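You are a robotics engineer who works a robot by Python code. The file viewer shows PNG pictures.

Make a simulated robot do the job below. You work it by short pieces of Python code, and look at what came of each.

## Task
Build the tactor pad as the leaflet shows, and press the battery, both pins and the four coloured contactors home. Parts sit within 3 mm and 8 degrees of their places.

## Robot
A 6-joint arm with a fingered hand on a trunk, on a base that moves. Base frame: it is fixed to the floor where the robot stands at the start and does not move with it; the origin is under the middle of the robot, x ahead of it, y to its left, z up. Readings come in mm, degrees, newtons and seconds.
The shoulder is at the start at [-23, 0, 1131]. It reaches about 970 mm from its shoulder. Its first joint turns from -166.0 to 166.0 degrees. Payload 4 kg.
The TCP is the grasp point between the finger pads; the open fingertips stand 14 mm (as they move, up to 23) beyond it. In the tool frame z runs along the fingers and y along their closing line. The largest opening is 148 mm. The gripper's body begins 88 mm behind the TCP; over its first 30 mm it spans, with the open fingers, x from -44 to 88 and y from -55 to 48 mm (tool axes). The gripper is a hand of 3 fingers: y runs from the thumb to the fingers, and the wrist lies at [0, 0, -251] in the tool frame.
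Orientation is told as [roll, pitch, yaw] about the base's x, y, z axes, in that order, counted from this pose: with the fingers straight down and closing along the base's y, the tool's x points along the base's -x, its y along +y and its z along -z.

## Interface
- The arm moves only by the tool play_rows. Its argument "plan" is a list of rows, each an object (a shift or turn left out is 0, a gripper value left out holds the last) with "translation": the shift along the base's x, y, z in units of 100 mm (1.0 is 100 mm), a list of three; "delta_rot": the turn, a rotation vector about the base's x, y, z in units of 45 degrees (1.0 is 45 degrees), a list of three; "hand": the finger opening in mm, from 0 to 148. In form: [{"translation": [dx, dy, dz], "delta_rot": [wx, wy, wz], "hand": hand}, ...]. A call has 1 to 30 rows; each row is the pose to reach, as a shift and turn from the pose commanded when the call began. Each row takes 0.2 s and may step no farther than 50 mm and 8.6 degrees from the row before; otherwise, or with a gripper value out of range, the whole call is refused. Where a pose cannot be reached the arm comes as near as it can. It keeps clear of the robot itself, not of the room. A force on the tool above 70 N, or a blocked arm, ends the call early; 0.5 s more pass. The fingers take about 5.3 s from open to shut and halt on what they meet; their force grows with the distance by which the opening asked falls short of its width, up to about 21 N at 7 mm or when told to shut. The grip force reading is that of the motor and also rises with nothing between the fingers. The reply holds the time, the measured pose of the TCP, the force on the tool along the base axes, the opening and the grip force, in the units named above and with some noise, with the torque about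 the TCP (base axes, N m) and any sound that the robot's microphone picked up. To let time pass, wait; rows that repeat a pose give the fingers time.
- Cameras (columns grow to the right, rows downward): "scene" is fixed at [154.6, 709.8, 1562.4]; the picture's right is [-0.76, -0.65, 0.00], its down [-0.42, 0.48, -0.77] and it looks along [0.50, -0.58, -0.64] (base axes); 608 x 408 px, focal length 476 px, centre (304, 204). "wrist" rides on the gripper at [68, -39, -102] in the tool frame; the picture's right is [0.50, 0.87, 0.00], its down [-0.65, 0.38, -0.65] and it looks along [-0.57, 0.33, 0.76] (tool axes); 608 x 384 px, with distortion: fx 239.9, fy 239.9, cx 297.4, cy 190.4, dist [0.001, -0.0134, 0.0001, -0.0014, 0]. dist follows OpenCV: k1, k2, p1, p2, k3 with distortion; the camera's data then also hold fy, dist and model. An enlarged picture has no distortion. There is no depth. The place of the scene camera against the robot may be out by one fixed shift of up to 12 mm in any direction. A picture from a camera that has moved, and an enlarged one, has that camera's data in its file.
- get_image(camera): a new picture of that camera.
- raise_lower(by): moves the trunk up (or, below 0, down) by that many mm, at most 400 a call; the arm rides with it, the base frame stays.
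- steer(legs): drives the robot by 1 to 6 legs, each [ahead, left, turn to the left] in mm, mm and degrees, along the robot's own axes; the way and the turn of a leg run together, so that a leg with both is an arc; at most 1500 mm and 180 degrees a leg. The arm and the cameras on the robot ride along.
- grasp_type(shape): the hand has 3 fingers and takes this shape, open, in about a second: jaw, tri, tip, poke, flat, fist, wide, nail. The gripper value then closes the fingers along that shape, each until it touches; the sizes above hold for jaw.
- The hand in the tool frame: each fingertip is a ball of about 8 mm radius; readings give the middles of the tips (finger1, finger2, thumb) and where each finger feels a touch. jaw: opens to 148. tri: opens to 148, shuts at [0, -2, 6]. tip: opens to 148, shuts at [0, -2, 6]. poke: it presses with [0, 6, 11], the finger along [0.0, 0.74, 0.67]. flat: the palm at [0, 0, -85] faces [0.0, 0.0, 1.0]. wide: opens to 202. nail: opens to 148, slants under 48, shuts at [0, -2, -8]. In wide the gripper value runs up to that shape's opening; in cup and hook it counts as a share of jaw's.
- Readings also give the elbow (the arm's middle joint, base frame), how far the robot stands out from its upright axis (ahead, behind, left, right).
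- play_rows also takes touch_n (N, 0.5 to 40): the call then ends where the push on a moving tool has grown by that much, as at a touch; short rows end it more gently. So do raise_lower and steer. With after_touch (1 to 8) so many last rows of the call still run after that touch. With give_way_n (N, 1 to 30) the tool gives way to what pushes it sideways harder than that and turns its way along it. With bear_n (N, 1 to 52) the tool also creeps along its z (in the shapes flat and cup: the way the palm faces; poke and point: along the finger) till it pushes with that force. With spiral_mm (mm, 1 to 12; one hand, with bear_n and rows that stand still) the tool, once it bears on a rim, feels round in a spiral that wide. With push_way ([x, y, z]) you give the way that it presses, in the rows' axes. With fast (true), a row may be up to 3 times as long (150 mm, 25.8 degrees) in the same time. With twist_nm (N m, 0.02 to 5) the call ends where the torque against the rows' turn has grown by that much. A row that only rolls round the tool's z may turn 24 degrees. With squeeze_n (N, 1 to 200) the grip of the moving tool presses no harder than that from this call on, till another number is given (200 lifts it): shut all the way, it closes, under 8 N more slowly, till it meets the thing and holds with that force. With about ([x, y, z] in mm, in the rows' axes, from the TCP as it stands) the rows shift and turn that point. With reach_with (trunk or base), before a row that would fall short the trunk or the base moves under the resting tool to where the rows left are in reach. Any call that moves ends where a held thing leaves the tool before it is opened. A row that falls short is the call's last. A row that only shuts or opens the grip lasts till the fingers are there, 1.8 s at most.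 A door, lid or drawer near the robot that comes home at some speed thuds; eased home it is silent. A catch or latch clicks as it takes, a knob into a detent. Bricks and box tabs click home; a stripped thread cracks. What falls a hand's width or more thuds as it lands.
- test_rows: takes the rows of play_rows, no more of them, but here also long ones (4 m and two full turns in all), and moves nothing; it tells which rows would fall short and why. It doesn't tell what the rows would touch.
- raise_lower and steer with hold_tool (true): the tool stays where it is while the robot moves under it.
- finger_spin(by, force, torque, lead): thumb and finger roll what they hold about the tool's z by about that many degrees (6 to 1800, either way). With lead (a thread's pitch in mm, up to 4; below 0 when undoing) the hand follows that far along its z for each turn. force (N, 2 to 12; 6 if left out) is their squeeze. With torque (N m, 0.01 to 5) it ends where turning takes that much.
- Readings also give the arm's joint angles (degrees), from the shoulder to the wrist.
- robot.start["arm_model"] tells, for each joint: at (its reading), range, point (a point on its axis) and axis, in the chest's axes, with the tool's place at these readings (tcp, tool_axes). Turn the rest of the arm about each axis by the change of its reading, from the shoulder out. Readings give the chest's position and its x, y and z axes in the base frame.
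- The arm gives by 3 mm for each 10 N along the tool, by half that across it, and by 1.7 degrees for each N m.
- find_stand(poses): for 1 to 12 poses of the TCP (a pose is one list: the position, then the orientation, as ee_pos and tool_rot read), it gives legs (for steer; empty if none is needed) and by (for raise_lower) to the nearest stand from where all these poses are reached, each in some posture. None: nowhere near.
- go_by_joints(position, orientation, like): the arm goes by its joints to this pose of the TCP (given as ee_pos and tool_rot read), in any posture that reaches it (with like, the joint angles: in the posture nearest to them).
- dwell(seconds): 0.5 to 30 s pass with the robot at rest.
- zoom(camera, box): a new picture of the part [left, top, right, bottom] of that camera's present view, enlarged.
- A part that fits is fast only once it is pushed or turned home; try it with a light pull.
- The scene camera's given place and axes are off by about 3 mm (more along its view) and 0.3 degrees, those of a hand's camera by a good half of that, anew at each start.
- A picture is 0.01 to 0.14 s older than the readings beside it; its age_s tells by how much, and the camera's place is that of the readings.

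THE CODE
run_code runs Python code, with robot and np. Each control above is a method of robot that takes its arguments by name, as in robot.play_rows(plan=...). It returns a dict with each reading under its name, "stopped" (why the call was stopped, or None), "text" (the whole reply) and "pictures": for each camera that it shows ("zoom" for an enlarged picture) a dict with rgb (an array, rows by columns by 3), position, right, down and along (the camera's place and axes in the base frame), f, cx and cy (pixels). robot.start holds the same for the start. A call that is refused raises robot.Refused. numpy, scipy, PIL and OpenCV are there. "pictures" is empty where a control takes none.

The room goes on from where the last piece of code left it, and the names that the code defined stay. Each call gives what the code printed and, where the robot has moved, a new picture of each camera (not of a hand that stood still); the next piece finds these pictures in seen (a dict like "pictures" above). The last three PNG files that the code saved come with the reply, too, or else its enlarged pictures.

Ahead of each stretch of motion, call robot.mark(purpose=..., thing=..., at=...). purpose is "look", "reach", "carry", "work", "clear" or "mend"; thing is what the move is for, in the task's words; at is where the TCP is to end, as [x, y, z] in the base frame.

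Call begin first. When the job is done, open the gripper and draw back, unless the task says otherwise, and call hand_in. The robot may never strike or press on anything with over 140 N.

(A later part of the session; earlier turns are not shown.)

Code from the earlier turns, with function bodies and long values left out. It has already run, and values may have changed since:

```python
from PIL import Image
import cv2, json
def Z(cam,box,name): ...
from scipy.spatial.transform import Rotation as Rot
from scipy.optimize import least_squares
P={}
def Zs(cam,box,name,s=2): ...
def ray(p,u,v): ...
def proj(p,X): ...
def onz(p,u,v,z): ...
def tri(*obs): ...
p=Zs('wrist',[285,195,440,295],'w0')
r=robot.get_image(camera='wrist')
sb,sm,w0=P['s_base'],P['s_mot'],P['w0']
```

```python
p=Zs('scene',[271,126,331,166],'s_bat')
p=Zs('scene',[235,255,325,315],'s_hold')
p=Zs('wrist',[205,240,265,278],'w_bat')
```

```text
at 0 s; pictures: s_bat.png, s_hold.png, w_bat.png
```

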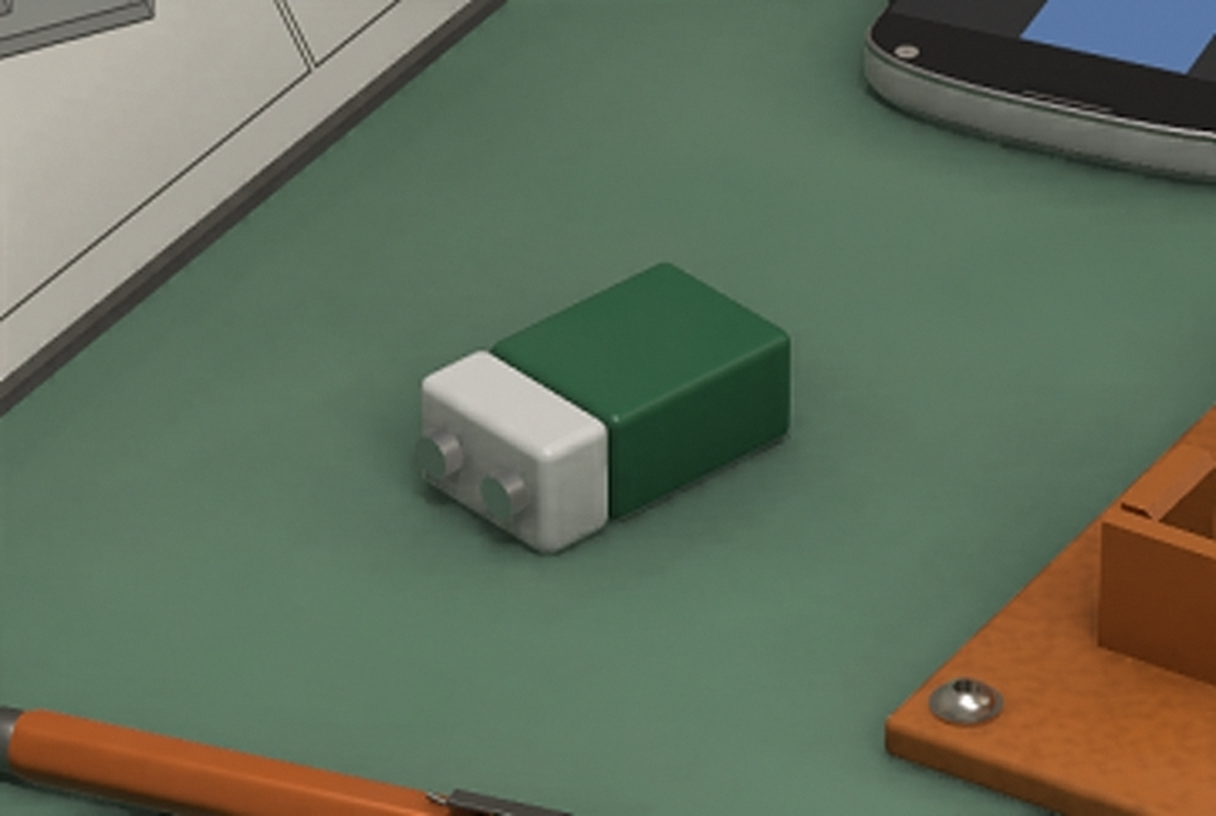

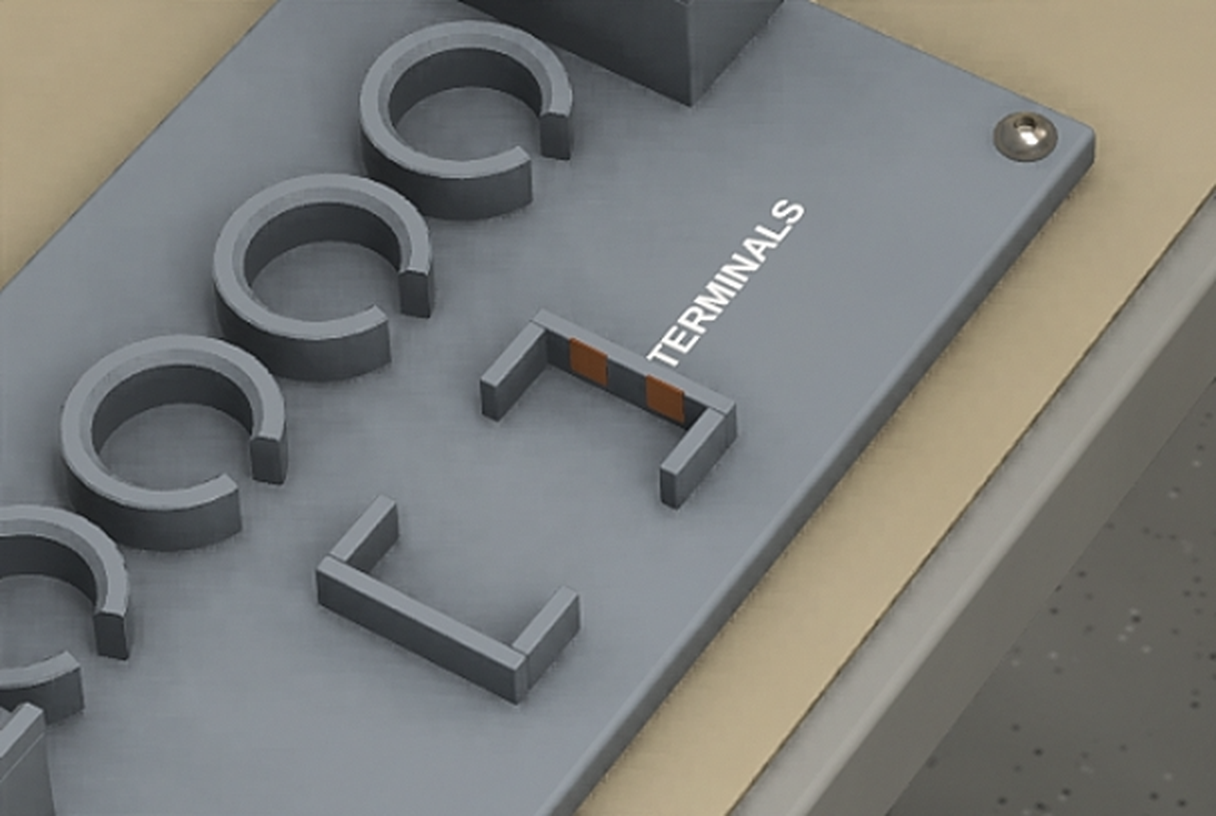

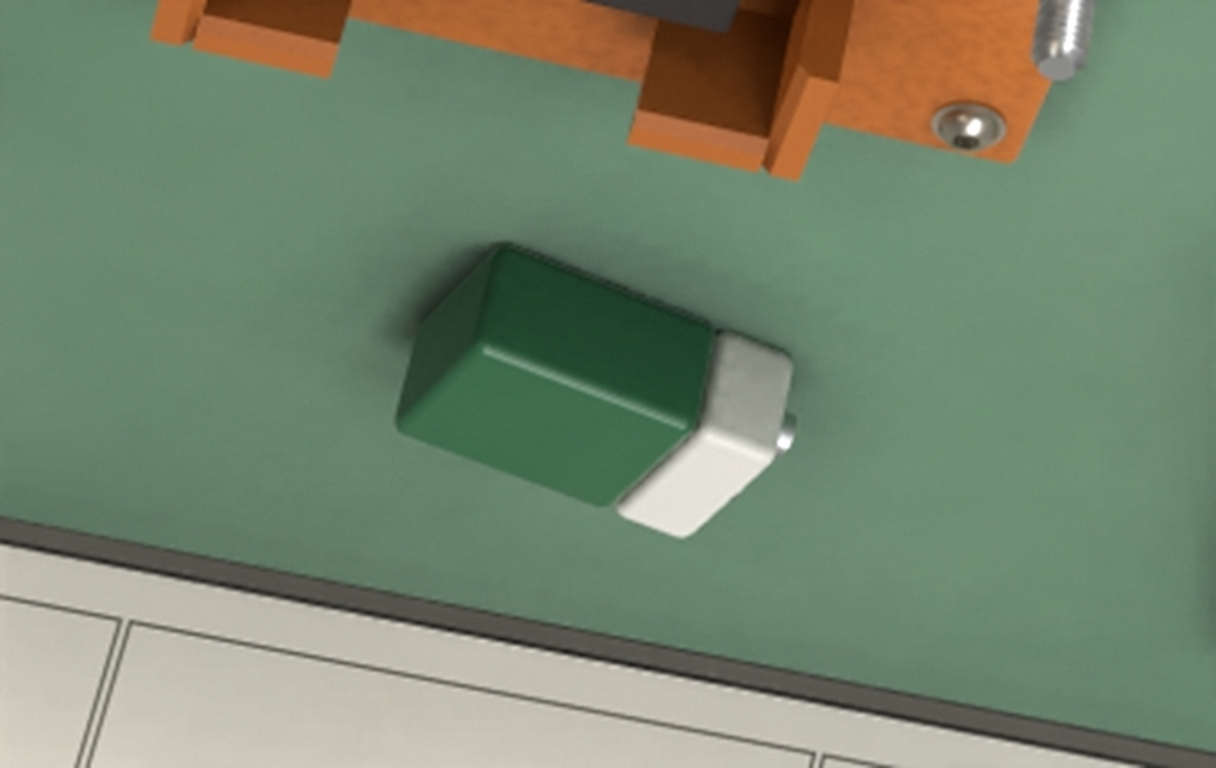

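```python
def height(p,top,bot,zb):
    B=onz(p,*bot,zb); o,d=ray(p,*top)
    t=((B-o)[:2]@d[:2])/(d[:2]@d[:2]); return B,o+t*d
sh=P['s_hold'];sbat=P['s_bat'];wb=P['w_bat']
print('plate',height(sb,(569,757),(569,774),850))
zp=856
print('wall',height(sh,(517,672),(517,703),zp))
print('ring',height(sh,(279,439),(281,483),zp))
print('tower',height(sb,(399,597),(406,655),zp))
print('tower2',height(sb,(783,166),(785,220),zp))
for n,uv in dict(a=(569,757),b=(991,236),c=(206,560)).items(): print('plate',n,onz(sb,*uv,zp))
for uv in [(316,568),(517,672),(736,404),(542,309),(481,377),(660,469),(580,596),(385,495)]: print('wall',onz(sh,*uv,863))
for uv in [(445,470),(525,383),(600,299),(672,220)]: print('ring',onz(sb,*uv,866))
for uv in [(360,524),(735,117)]: print('hole',onz(sb,*uv,880))
print('bat',height(sbat,(790,335),(790,436),850))
for uv in [(665,259),(792,335),(546,456),(419,378)]: print('bat',onz(sbat,*uv,867.5))
for uv in [(394,428),(483,350),(777,455),(684,541)]: print('batw',onz(wb,*uv,867.5))
print('motor', height(sm,(370,657),(369,742),850),height(sm,(370,597),(369,742),850), np.linalg.norm(onz(sm,310,657,874)-onz(sm,430,657,874)),np.linalg.norm(onz(sm,357,620,880)-onz(sm,384,620,880)))
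s0=robot.get_image(camera='scene')['pictures']['scene']
for n,uv,z in [('yellow',(118,299),855),('pin1',(209,342),885),('pin2',(193,360),885),('red',(213,257),855),('barL',(149,271),865),('barR',(206,220),865),('leafL',(74,303),850),('leafLR',(219,186),850),('leafRL',(242,167),850),('leg',(373,317),0),('tabcorner',(432,137),850),('tabedge',(222,407),850)]:
    print(n,onz(s0,*uv,z))
print(height(s0,(153,71),(219,186),850))
```

```text
plate (array([532.08, 403.66, 850.  ]), array([531.78, 403.28, 857.28]))
wall (array([558.5, 327.8, 856. ]), array([558.31, 327.6 , 862.64]))
ring (array([610.32, 321.58, 856.  ]), array([610.11, 321.33, 865.39]))
tower (array([586.75, 408.69, 856.  ]), array([586.39, 408.18, 880.37]))
tower2 (array([616.22, 229.84, 856.  ]), array([616.24, 229.86, 878.93]))
plate a [532.46 402.72 856.  ]
plate b [565.62 194.79 856.  ]
plate c [650.01 423.   856.  ]
wall [591.44 332.91 863.  ]
wall [558.1  327.79 863.  ]
wall [567.26 273.31 863.  ]
wall [600.23 278.33 863.  ]
wall [598.03 293.24 863.  ]
wall [567.4  289.03 863.  ]
wall [560.53 312.71 863.  ]
wall [593.29 317.48 863.  ]
ring [617.2  365.24 866.  ]
ring [622.81 329.7  866.  ]
ring [629.01 293.95 866.  ]
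ring [634.81 258.28 866.  ]
hole [611.64 398.92 880.  ]
hole [640.   224.99 880.  ]
bat (array([ 859.44, -133.49,  850.  ]), array([ 859.54, -133.41,  866.  ]))
bat [ 883.09 -135.11  867.5 ]
bat [ 857.82 -131.77  867.5 ]
bat [863.3  -88.22 867.5 ]
bat [888.51 -91.38 867.5 ]
batw [ 875.03 -136.87  867.5 ]
batw [ 851.58 -132.73  867.5 ]
batw [855.41 -90.09 867.5 ]
batw [881.71 -93.26 867.5 ]
motor (array([638.83, 129.41, 850.  ]), array([638.81, 129.39, 871.51])) (array([638.83, 129.41, 850.  ]), array([638.89, 129.46, 886.35])) 22.060707869298078 4.958065519165463
yellow [792.23 504.09 855.  ]
pin1 [572.48 465.02 885.  ]
pin2 [566.21 503.62 885.  ]
red [740.23 315.91 855.  ]
barL [798.12 428.44 865.  ]
barR [829.59 257.11 865.  ]
leafL [850.88 561.74 850.  ]
leafLR [916.86 144.48 850.  ]
leafRL [932.71  51.93 850.  ]
leg [ 710.93 -358.61    0.  ]
tabcorner [ 633.03 -398.87  850.  ]
tabedge [489.1  515.95 850.  ]
(array([916.86, 144.48, 850.  ]), array([ 966.06,  227.21, 1161.53]))
at 0 s; pictures: none, as the robot has not moved
```

```python
p=Zs('scene',[440,270,608,408],'s_rob')
p=Zs('wrist',[330,0,608,200],'w_top')
for i in range(3):
    r=robot.get_image(camera='wrist');q=r['pictures']['wrist'];print(list(q['position']),list(q['right']),list(q['along']),r.get('ee_pos'),r.get('tool_rot'))
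print(r['text'])
for uv in [(0,290),(100,370)]: print(onz(s0,*uv,850))
poses=[[870,-112,870,0,0,0],[792,504,870,0,0,0],[623,-14,870,0,0,0],[580,303,880,0,0,0],[566,504,890,0,0,0],[814,343,870,0,0,0]]
print(robot.find_stand(poses=poses))
```

```text
[np.float64(283.9), np.float64(-251.0), np.float64(1232.0)] [np.float64(-0.5006), np.float64(0.8656), np.float64(-0.0004)] [np.float64(0.567), np.float64(0.3276), np.float64(-0.7557)] None None
[np.float64(283.9), np.float64(-251.0), np.float64(1232.0)] [np.float64(-0.5006), np.float64(0.8656), np.float64(-0.0004)] [np.float64(0.567), np.float64(0.3276), np.float64(-0.7557)] None None
[np.float64(283.9), np.float64(-251.0), np.float64(1232.0)] [np.float64(-0.5006), np.float64(0.8656), np.float64(-0.0004)] [np.float64(0.567), np.float64(0.3276), np.float64(-0.7557)] None None
taken
[988.01 638.55 850.  ]
[689.15 604.97 850.  ]
{'stopped': None, 'text': 'legs: [[375.0, 75.0, 0.0]]\nby: 0.0', 'legs': [[375.0, 75.0, 0.0]], 'by': 0.0, 'pictures': {}}
at 0 s; pictures: scene, wrist, s_rob.png, w_top.png
```

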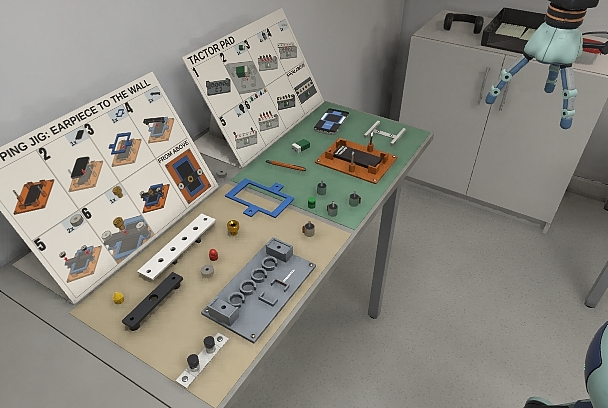

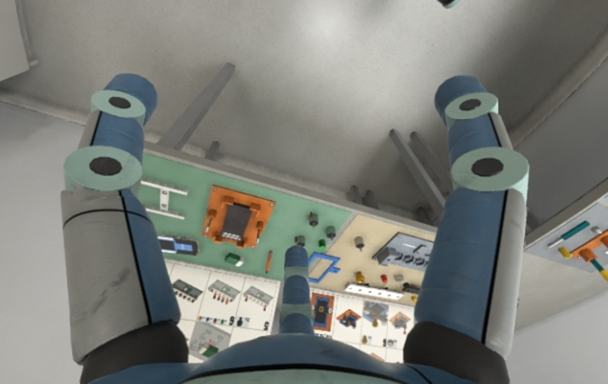

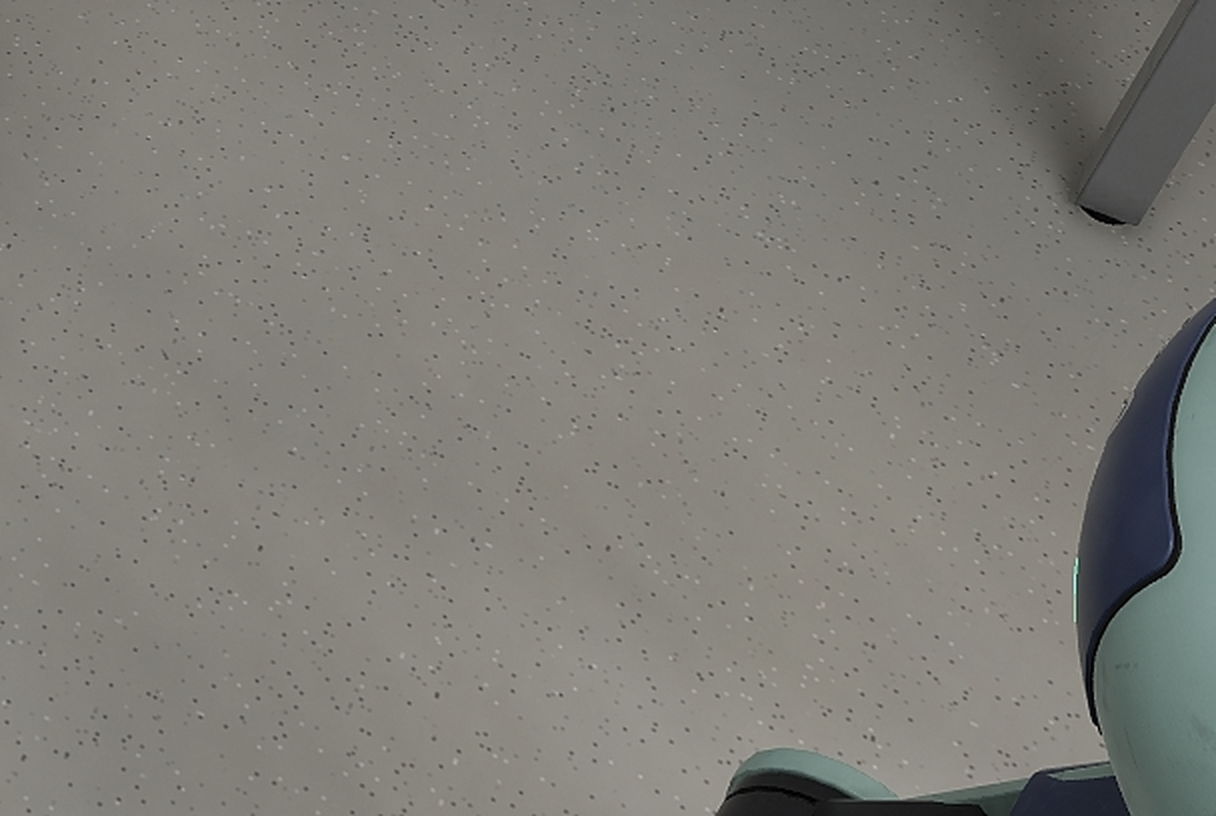

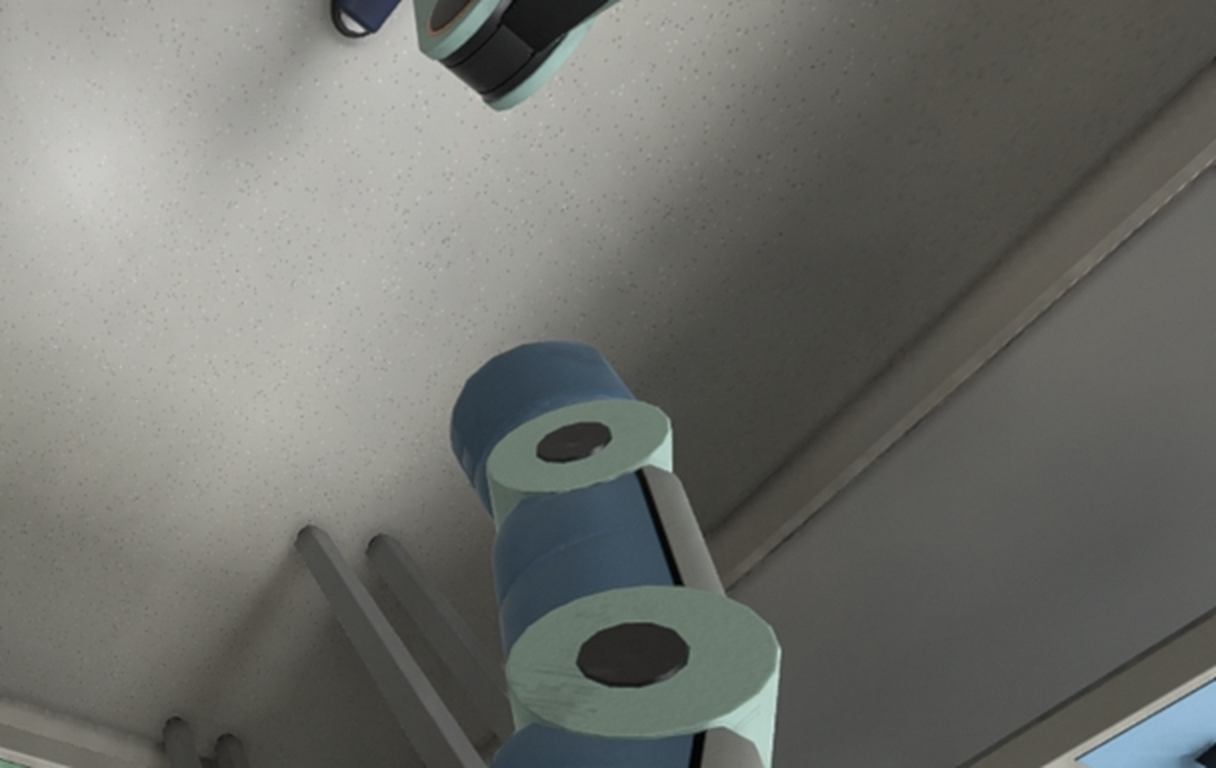

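```python
sr,wt=P['s_rob'],P['w_top']
print(tri((sr,740,770),(wt,500,108)),tri((sr,740,770),(wt,440,60)))
for z in [0,100,300,500,700,850,1000,1100]:
    print(z,onz(wt,500,108,z),onz(wt,355,35,z),onz(sr,1075,590,z),onz(sr,740,770,z))
for uv in [(310,532),(381,540),(175,722)]: print('leg',onz(wt,*uv,0))
for uv in [(730,590),(1215,162)]: print('side edge',onz(wt,*uv,850))
for by in [[870,-112,870,0,0,0]],[[792,504,870,0,0,0]]:
    print(robot.find_stand(poses=by)['text'])
print(robot.test_rows(plan=[dict(translation=[(x-351)/100,2.12,-2.6]) for x in (300,350,400,600,640,660,680,700,720,750)])['text'])
```

```text
(array([143.73,  32.4 , 617.41]), [15.33, 15.33]) (array([140.21,   0.02, 573.1 ]), [13.01, 13.01])
0 [ 33.86 319.69   0.  ] [ 73.59 118.02   0.  ] [  -0.09 -664.65    0.  ] [ 111.68 -416.27    0.  ]
100 [ 54.15 273.37 100.  ] [ 90.66  88.07 100.  ] [   9.81 -576.68  100.  ] [ 114.43 -344.2   100.  ]
300 [ 94.75 180.72 300.  ] [124.8   28.16 300.  ] [  29.61 -400.74  300.  ] [ 119.93 -200.05  300.  ]
500 [135.34  88.08 500.  ] [158.94 -31.74 500.  ] [  49.42 -224.8   500.  ] [125.42 -55.91 500.  ]
700 [175.93  -4.57 700.  ] [193.08 -91.65 700.  ] [ 69.22 -48.86 700.  ] [130.91  88.24 700.  ]
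850 [206.37 -74.05 850.  ] [ 218.69 -136.58  850.  ] [ 84.07  83.1  850.  ] [135.03 196.35 850.  ]
1000 [ 236.81 -143.53 1000.  ] [ 244.3  -181.51 1000.  ] [  98.92  215.05 1000.  ] [ 139.15  304.46 1000.  ]
1100 [ 257.11 -189.85 1100.  ] [ 261.37 -211.46 1100.  ] [ 108.82  303.02 1100.  ] [ 141.9   376.53 1100.  ]
leg [556.43 525.82   0.  ]
leg [507.88 638.66   0.  ]
leg [991.9  592.42   0.  ]
side edge [279.86 210.93 850.  ]
side edge [ 78.87 179.46 850.  ]
legs: [[375.0, 0.0, 0.0]]
by: 0.0
legs: [[375.0, 150.0, 0.0]]
by: 0.0
would fall short: row 9, 10 (row 9: the arm is stretched; short by 19.0 mm and 0.0 degrees; no clear posture reaches the last pose from here; it does with the base 100.0 mm ahead and 0.0 to the left; it does with the tool turned by [0.0, -30.0, 0.0] degrees about the base axes; with reach_with the robot looks for a place from which the rows are in reach)
fingertips at the last pose, as now bent (base frame): [[679.0, 40.0, 863.0], [821.0, 40.0, 863.0], [750.0, -83.0, 863.0]]
at 0 s; pictures: scene, wrist
```

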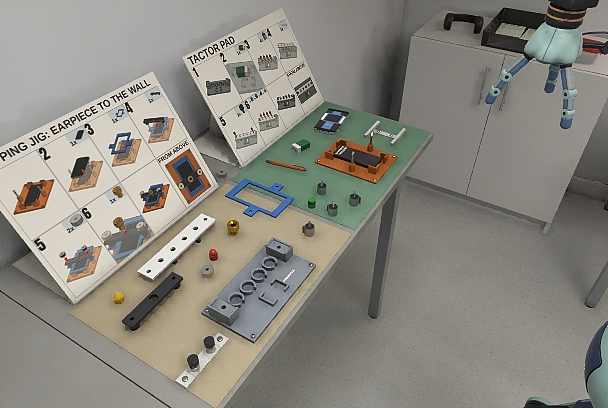

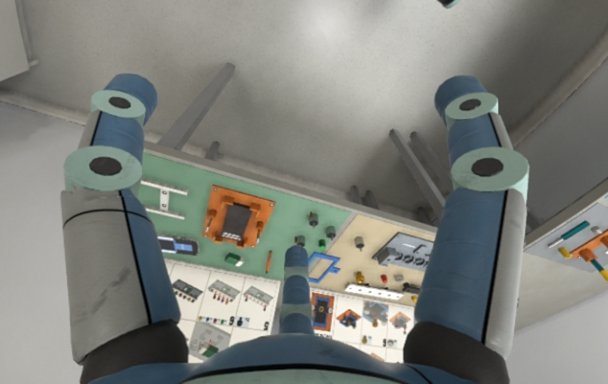

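```python
LOG=[]
def show(r):
    global last
    last=r; LOG.append({k:v for k,v in r.items() if k!='pictures'})
    if 'wrist' in r.get('pictures',{}): LOG[-1]['cam']={k:v for k,v in r['pictures']['wrist'].items() if k!='rgb'}
    print('\n'.join(l for l in r['text'].split('\n') if not l.startswith(('chest','stands','trunk','elbow'))).replace('\n',' | '))
    return r
robot.mark(purpose='reach',thing='battery',at=[626,-92,1130])
r=show(robot.steer(legs=[[275,120,0]]))
print(r['text'])
```

```text
time: 2.4 | ee_pos: [631.2, -93.2, 1129.6] | tool_rot: [0.1, -0.1, -0.1] | force: [0.1, -1.5, 0.4] | ft_torque: [-0.01, 0.02, 0.01] | grip_width: 147.6 | finger_force: 0.0 | shape: jaw | fingertips: [[71.2, 40.8, 5.8], [-71.2, 41.2, 5.8], [-0.3, -81.8, 5.9]] | joint angles: [32.1, 3.6, 0.0, 105.5, 4.3, 64.7, -123.7] | robot x, y, heading: [280.4, 121.2, -0.1]
time: 2.4
ee_pos: [631.2, -93.2, 1129.6]
tool_rot: [0.1, -0.1, -0.1]
force: [0.1, -1.5, 0.4]
ft_torque: [-0.01, 0.02, 0.01]
grip_width: 147.6
finger_force: 0.0
shape: jaw
fingertips: [[71.2, 40.8, 5.8], [-71.2, 41.2, 5.8], [-0.3, -81.8, 5.9]]
joint angles: [32.1, 3.6, 0.0, 105.5, 4.3, 64.7, -123.7]
elbow: [355.1, 86.6, 1490.1]
trunk travel left (down, up): [-280.0, 36.0]
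robot x, y, heading: [280.4, 121.2, -0.1]
stands out: [435.0, 273.0, 332.0, 303.0]
chest position: [226.8, 119.8, 1135.1]
chest axes: [[0.992, -0.0001, -0.1266], [0.0, 1.0, -0.0002], [0.1266, 0.0002, 0.992]]
at 2 s; pictures: scene, wrist
```

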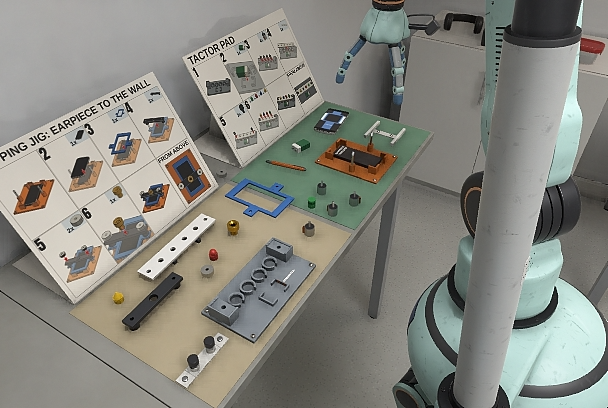

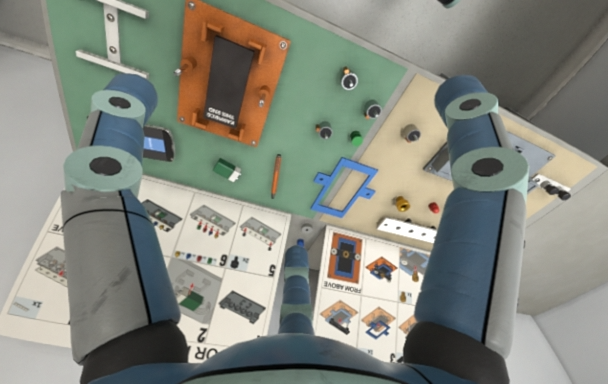

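```python
p=Zs('wrist',[265,205,345,255],'w1_blue')
p=Zs('wrist',[300,55,440,150],'w1_mot')
p=Zs('wrist',[130,180,290,290],'w1_leaf')
print(P['w1_blue']['position'])
```

```text
[ 562.9 -130.5 1232. ]
at 2 s; pictures: w1_blue.png, w1_mot.png, w1_leaf.png
```

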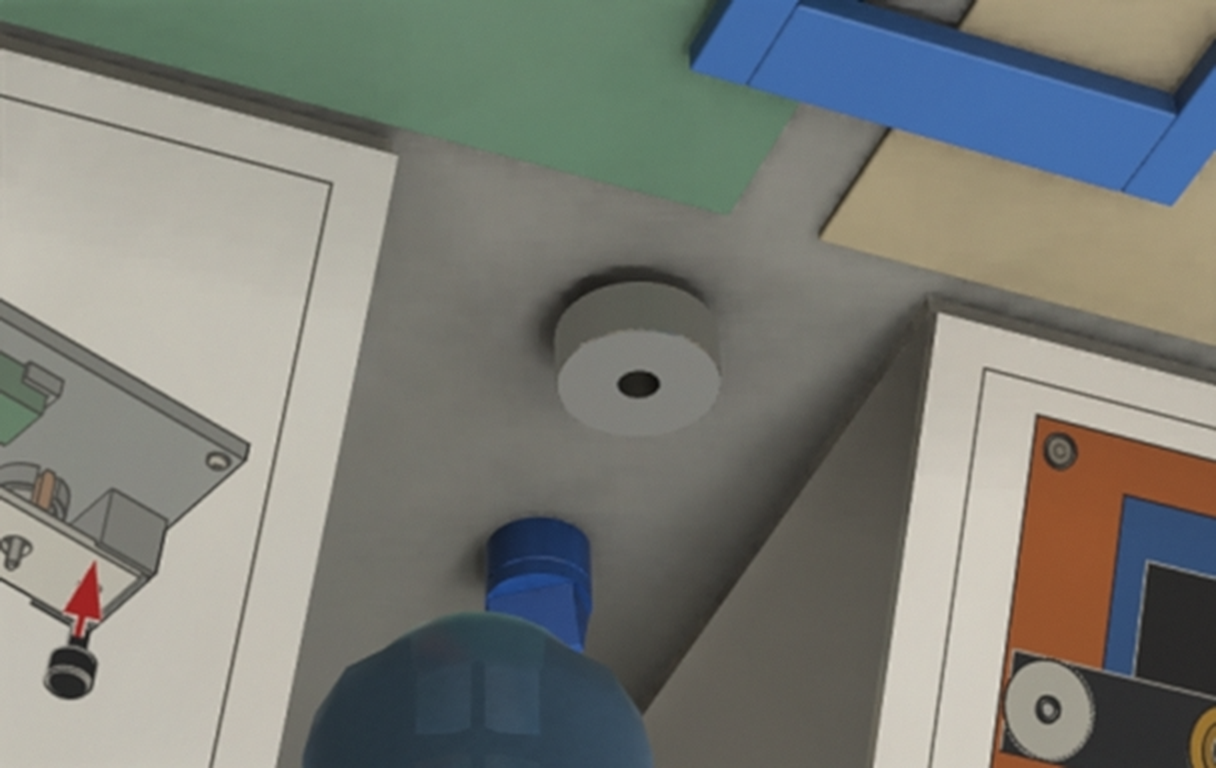

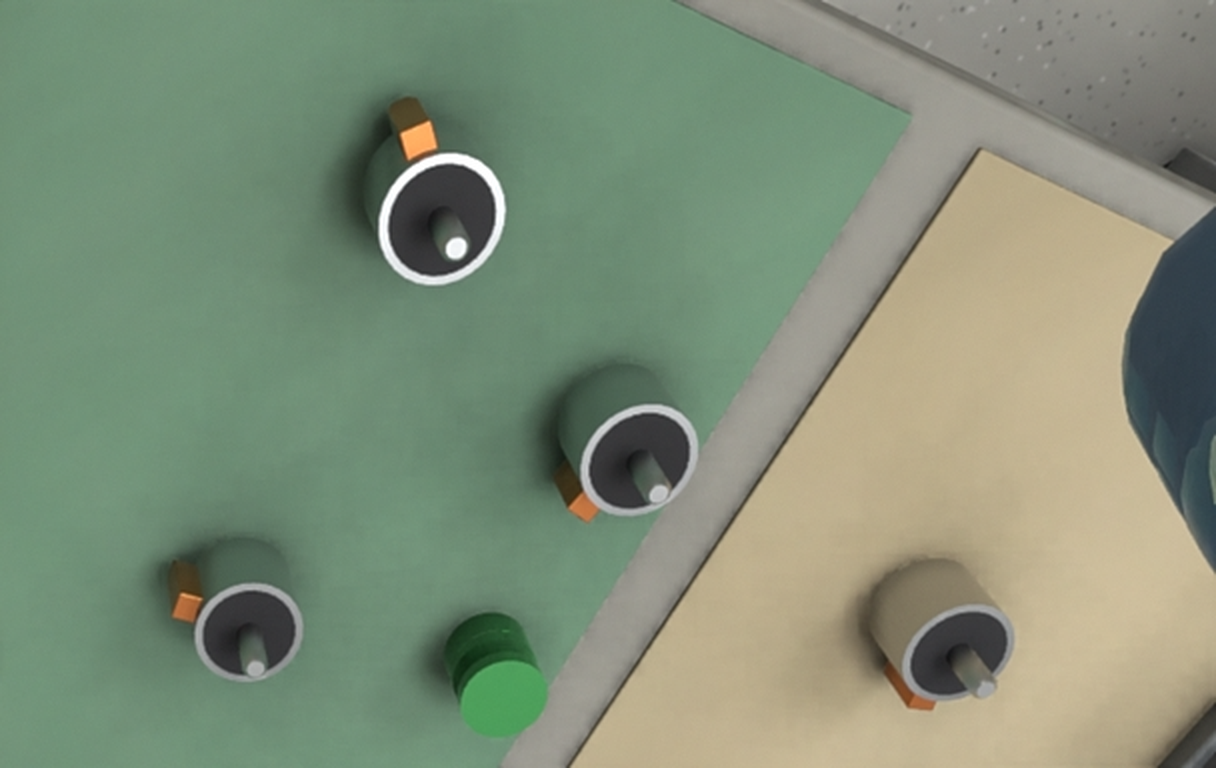

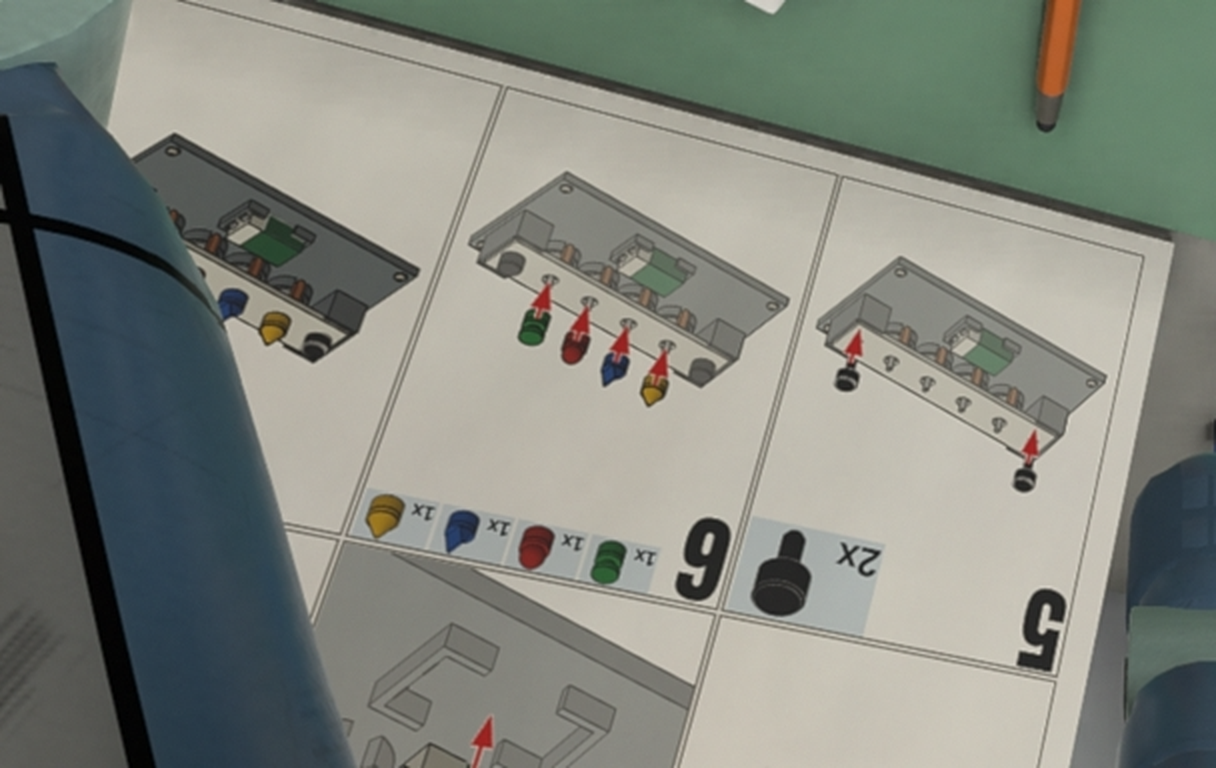

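```python
import time
TC=np.array([67.55,-39,-102.]); _a=np.array([0,0,-12.])-TC;_a/=np.linalg.norm(_a);_r=np.array([.5,3**.5/2,0]);RC=np.stack([_r,np.cross(_a,_r),_a],1)
R0=np.diag([-1.,1,-1])
def orth(M):
    U,_,V=np.linalg.svd(M);return U@V
def camR(p): return orth(np.stack([p['right'],p['down'],p['along']],1))
def toolpose(p=None):
    if p is None: p=robot.zoom(camera='wrist',box=[0,0,608,384])['pictures']['zoom']
    p=p.get('raw',p)
    R=camR(p)@RC.T; return np.array(p['position'])-R@TC,R
def rpy(R): return Rot.from_matrix(R@R0.T).as_euler('xyz',degrees=True)
def Ry(yaw): return Rot.from_euler('z',yaw,degrees=True).as_matrix()@R0
S0={k:v for k,v in s0.items()}
def look(cam,X,w,name=None,n=1,save=True):
    if cam=='scene': c=S0;W,H=608,408
    else:
        c=dict(robot.zoom(camera='wrist',box=[0,0,608,384])['pictures']['zoom']);c.update(f=239.9,cx=297.4,cy=190.4);W,H=608,384
    uv=proj(c,X); z=(np.array(X)-c['position'])@c['along']
    if cam=='wrist':
        q=(uv-[297.4,190.4])/239.9;r2=q@q;q2=q*(1+.001*r2-.0134*r2*r2)+np.array([-.0014*(r2+2*q[0]**2),-.0028*q[0]*q[1]]);uv=q2*239.9+[297.4,190.4]
    bw=min(W,max(w*c['f']/z,40));bh=bw*H/W
    l=np.clip(uv[0]-bw/2,0,W-bw);t=np.clip(uv[1]-bh/2,0,H-bh)
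    ims=[robot.zoom(camera=cam,box=[float(l),float(t),float(l+bw),float(t+bh)])['pictures']['zoom'] for i in range(n)]
    p=dict(ims[0]);p['rgb']=np.mean([i['rgb'] for i in ims],0).round().astype(np.uint8);p['s']=2;p['cam']=cam
    p['raw']={k:p[k] for k in('position','right','down','along')}
    p['big']=np.array(Image.fromarray(p['rgb']).resize((W*2,H*2),Image.LANCZOS))
    fix(p)
    if name:
        P[name]=p
        if save: Image.fromarray(p['big']).save(name+'.png')
    return p
CAL={'scene':np.zeros(6),'wrist':np.zeros(6)}
def fix(p,cal=None):
    c=(cal or CAL)[p['cam']];raw=p['raw'];R=camR(raw)
    R2=R@Rot.from_rotvec(np.radians(c[3:])).as_matrix()
    p['position']=np.array(raw['position'])+(R@c[:3] if p['cam']=='wrist' else c[:3])
    p['right'],p['down'],p['along']=R2.T
    return p
for k,p in P.items():
    p['cam']='scene' if p['rgb'].shape[0]==408 else 'wrist'
    p['raw']={k:p[k] for k in('position','right','down','along')}
    p['big']=np.array(Image.fromarray(p['rgb']).resize((1216,p['rgb'].shape[0]*2),Image.LANCZOS))
t0=time.time()
p=look('wrist',[866,-113,860],110,'w1_bat');print(time.time()-t0)
p=look('wrist',[720,-140,860],260,'w1_jig')
p=look('scene',[720,-140,860],260,'s_jig')
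look('wrist',[760,300,860],300,'w1_bar',save=False)
look('wrist',[800,110,855],220,'w1_frame',save=False)
x,R=toolpose();print(x,rpy(R))
b=P['w1_blue']
print('blue',onz(b,538,553,849),'knob',onz(b,638,383,863),'leaf',onz(b,398,155,852),onz(b,938,312,852))
```

```text
1.5073204040527344
[ 630.34  -91.41 1129.96] [0.04 0.06 0.01]
blue [996.   129.12 849.  ] knob [935.33 111.36 863.  ] leaf [919.17  59.28 852.  ] [908.06 150.55 852.  ]
at 2 s; pictures: w1_bat.png, w1_jig.png, s_jig.png
```

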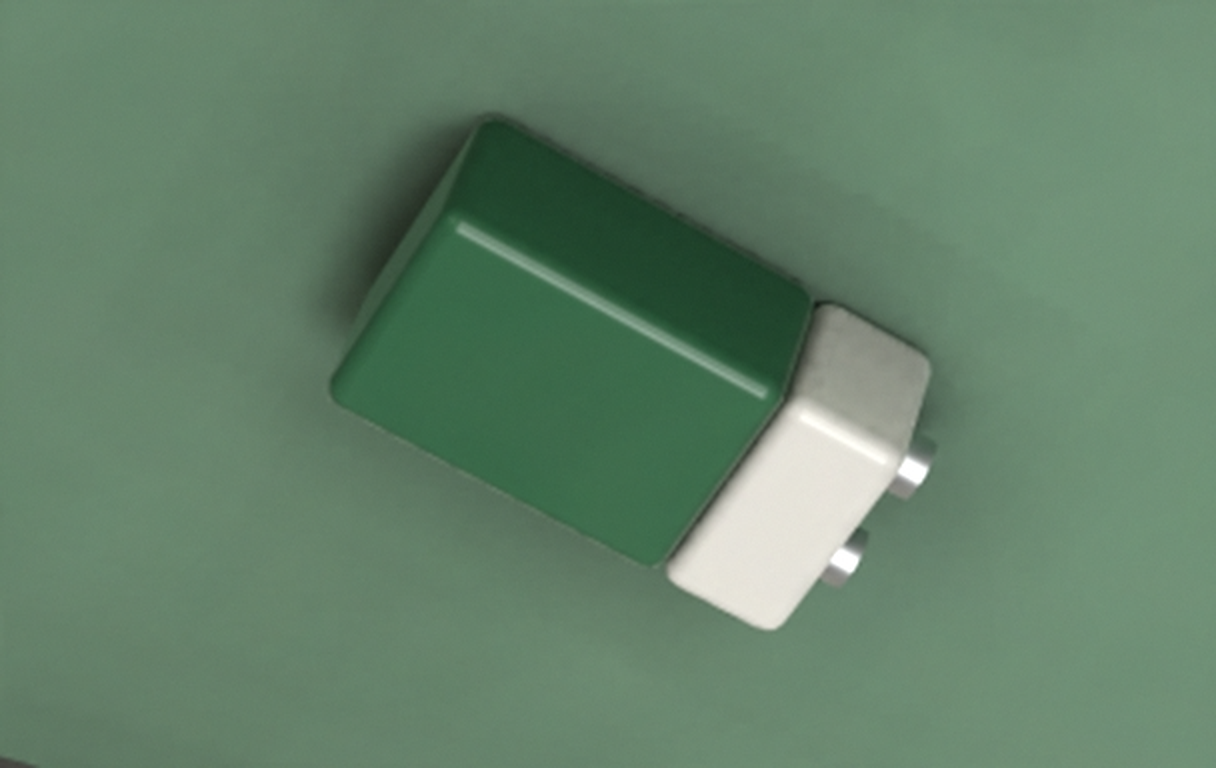

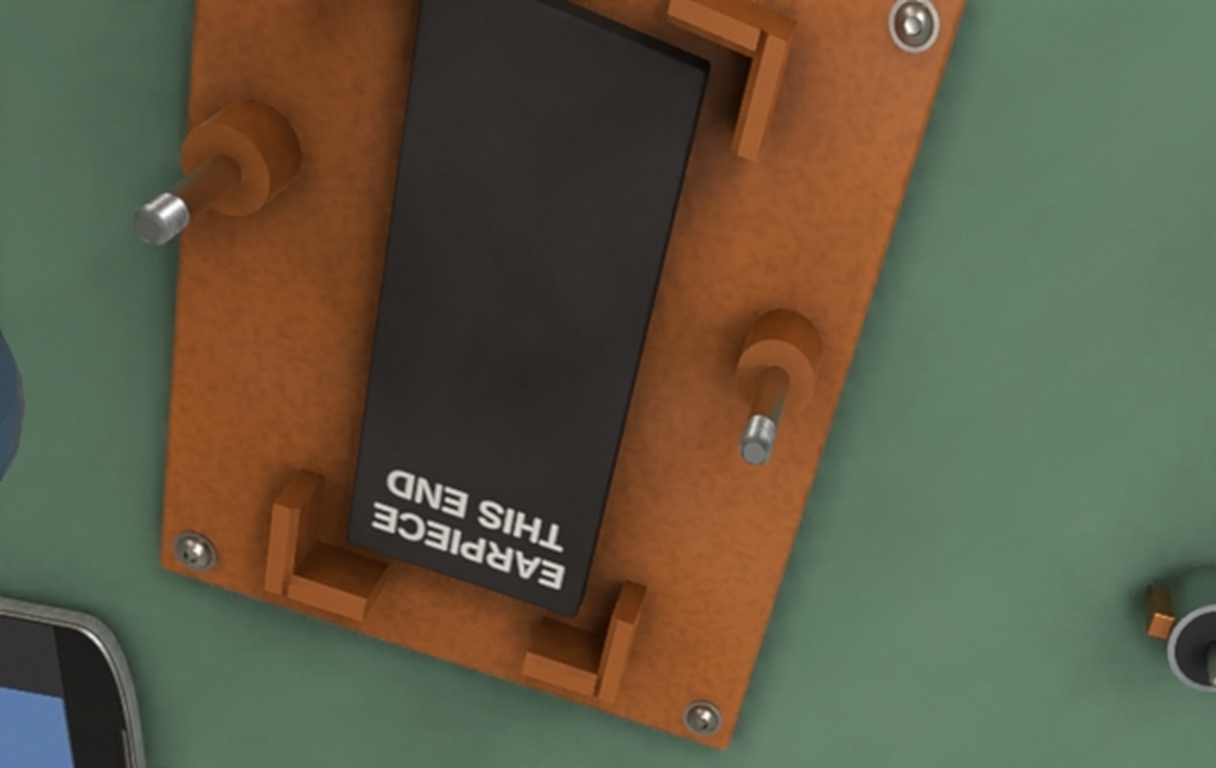

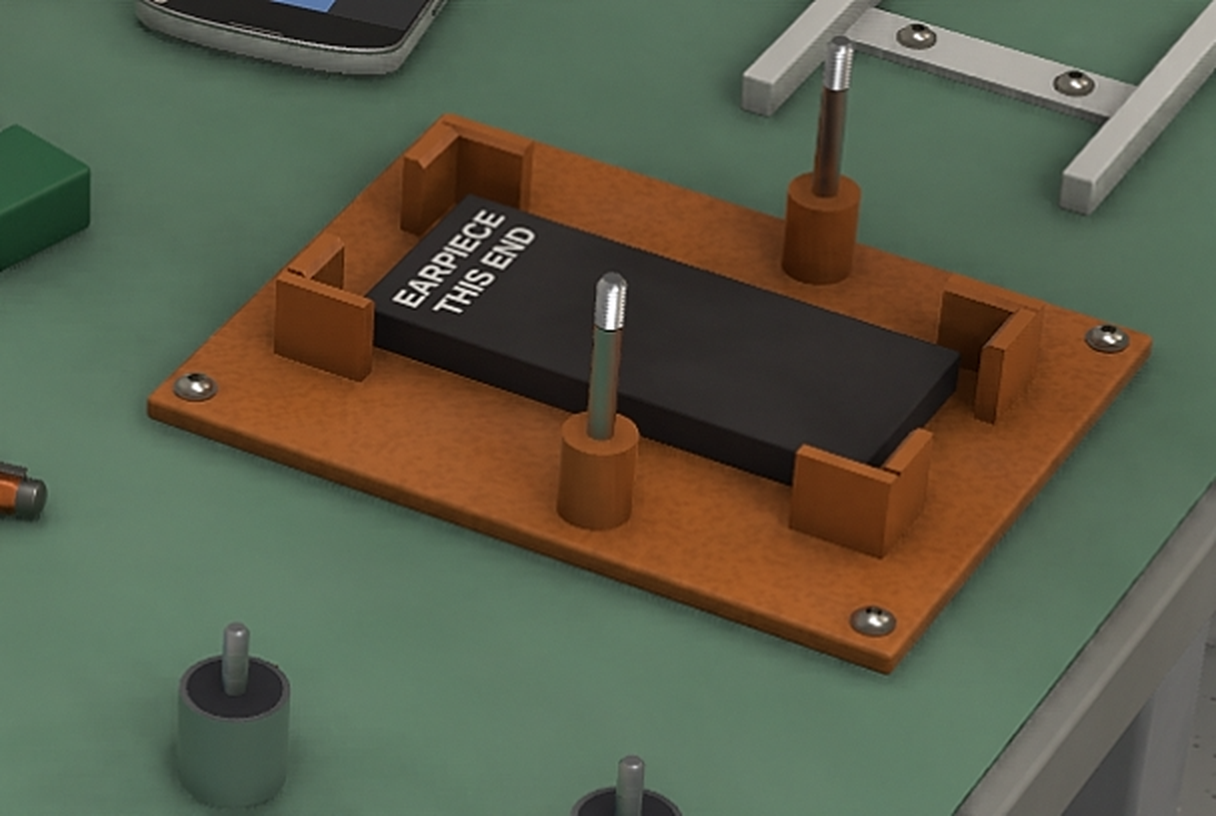

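```python
from scipy.ndimage import map_coordinates,gaussian_filter,gaussian_filter1d
def Rz(a): return Rot.from_euler('z',a,degrees=True).as_matrix()
def seg(a,b,n=12,m=0.12):
    t=np.linspace(m,1-m,n)[:,None];return np.array(a,float)*(1-t)+np.array(b,float)*t
def arc(c,r,a0=0,a1=360,n=36):
    a=np.radians(np.linspace(a0,a1,n));return np.array(c,float)+r*np.stack([np.cos(a),np.sin(a),0*a],1)
def normals(uv):
    t=np.gradient(uv,axis=0);t/=np.linalg.norm(t,axis=1)[:,None]+1e-9;return np.stack([-t[:,1],t[:,0]],1)
def findedges(p,C,rng_mm,thr=1.0):
    if 'sm' not in p: p['sm']=gaussian_filter(p['big'].astype(np.float32),(1.3,1.3,0))
    uv=proj(p,C);n=normals(uv);sc=p['f']*2/((C.mean(0)-p['position'])@p['along'])
    rg=max(rng_mm*sc,3);t=np.arange(-rg,rg+.01,.25)
    q=uv[:,None]+n[:,None]*t[None,:,None]
    I=np.stack([map_coordinates(p['sm'][...,c],[q[...,1],q[...,0]],order=1,mode='nearest') for c in range(3)],-1)
    g=np.linalg.norm(gaussian_filter1d(I,3,axis=1,order=1,mode='nearest'),axis=2)*4
    pk=np.zeros_like(g,bool);pk[:,1:-1]=(g[:,1:-1]>=g[:,:-2])&(g[:,1:-1]>=g[:,2:])
    k=np.argmax(g*pk*np.exp(-.5*(t/rg)**2),1);gm=g[np.arange(len(k)),k]
    H,W=p['big'].shape[:2]
    ok=(gm>thr)&(k>2)&(k<len(t)-3)&(uv[:,0]>4)&(uv[:,0]<W-4)&(uv[:,1]>4)&(uv[:,1]<H-4)
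    return q[np.arange(len(k)),k],n,ok,sc
def efit(model,x0,pics,rngs=(1.5,0.8,0.5),free=None,thr=1.0,prior=None,verbose=True):
    x=np.array(x0,float);free=list(range(len(x))) if free is None else list(free)
    def full(y): z=x.copy();z[free]=y;return z
    for rg in rngs:
        E=[[findedges(p,C,rg,thr) for C in model(x,p)] for p in pics]
        def res(y):
            z=full(y);o=[]
            for p,Ep in zip(pics,E):
                for C,(e,n,ok,sc) in zip(model(z,p),Ep): o.append((((proj(p,C)-e)*n).sum(1)/sc)[ok])
            if prior: o.append(np.array(prior(z)))
            return np.concatenate(o)
        s=least_squares(res,x[free],loss='cauchy',f_scale=max(rg/5,.06));x=full(s.x)
    if verbose: print('fit n',len(s.fun),'med',round(float(np.median(abs(s.fun))),3),'inl',round(float(np.mean(abs(s.fun)<.2)),2))
    return x
def over(p,curves,name,col=(255,0,255)):
    im=p['big'].copy()
    for C in curves:
        for u,v in proj(p,np.atleast_2d(C)):
            if abs(u)<5000 and abs(v)<5000: cv2.circle(im,(int(u*16),int(v*16)),24,col,-1,cv2.LINE_AA,4)
    Image.fromarray(im).save(name+'.png')
# battery: origin bottom centre of body, +x toward terminals; rounded box silhouettes
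def pose(x): return Rot.from_rotvec(np.radians([x[4],x[5],0])).as_matrix()@Rz(x[3])
def boxsil(x,p,L,W,H,rr,skip=(),n=12):
    R=pose(x);c=R.T@(p['position']-x[:3]);h=np.array([L/2-rr,W/2-rr,H/2-rr]);m=np.array([0,0,H/2]);out=[]
    for ax in range(3):
        j,k=[i for i in range(3) if i!=ax]
        for sj in(-1,1):
            for sk in(-1,1):
                a=m.copy();a[j]+=sj*h[j];a[k]+=sk*h[k];d=c-a
                d0=p.setdefault('_c',{}).setdefault((L>100),c.copy())-a
                if (d0[j]*sj>0)==(d0[k]*sk>0) or (ax,sj,sk) in skip: continue
                nn=np.zeros(3);nn[j]=d[k];nn[k]=-d[j];nn/=np.linalg.norm(nn)
                if nn[j]*sj+nn[k]*sk<0: nn=-nn
                a=a+rr*nn;b=a.copy();a[ax]-=h[ax];b[ax]+=h[ax]
                out.append(seg(a,b,n)@R.T+x[:3])
    return out
def batm(x,p): return boxsil(x,p,x[6],x[7],x[8],1.5)
xb=efit(batm,[866,-113,850,83,0,0,45,26,17],[P['w1_bat'],P['w_bat']],(4,2,1,.5),free=[0,1,2,3,6,7,8]);print(xb)
over(P['w1_bat'],batm(xb,P['w1_bat']),'a');over(P['w_bat'],batm(xb,P['w_bat']),'b')
m1=P['w1_mot']
for n,obs in dict(green_corner=[(m1,911,115),(w0,522,130)],tan_corner=[(m1,982,149),(w0,568,145)],mA=[(m1,986,688),(w0,595,425)],mB=[(m1,659,493),(w0,374,344)],mC=[(m1,456,248),(w0,235,252)],green=[(m1,503,697),(w0,300,407)]).items(): print(n,tri(*obs))
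```

```text
fit n 104 med 0.049 inl 0.7
[ 871.9  -110.73  845.69   82.97    0.      0.     46.9    22.88   15.16]
green_corner (array([563.96,  55.59, 851.18]), [1.65, 1.65])
tan_corner (array([561.51,  70.82, 852.12]), [1.6, 1.6])
mA (array([631.42, 130.28, 888.64]), [1.61, 1.61])
mB (array([633.76,  46.47, 887.25]), [1.64, 1.64])
mC (array([617.88, -13.99, 888.03]), [1.47, 1.47])
green (array([686.34,  55.86, 874.1 ]), [1.41, 1.41])
at 2 s; pictures: a.png, b.png
```

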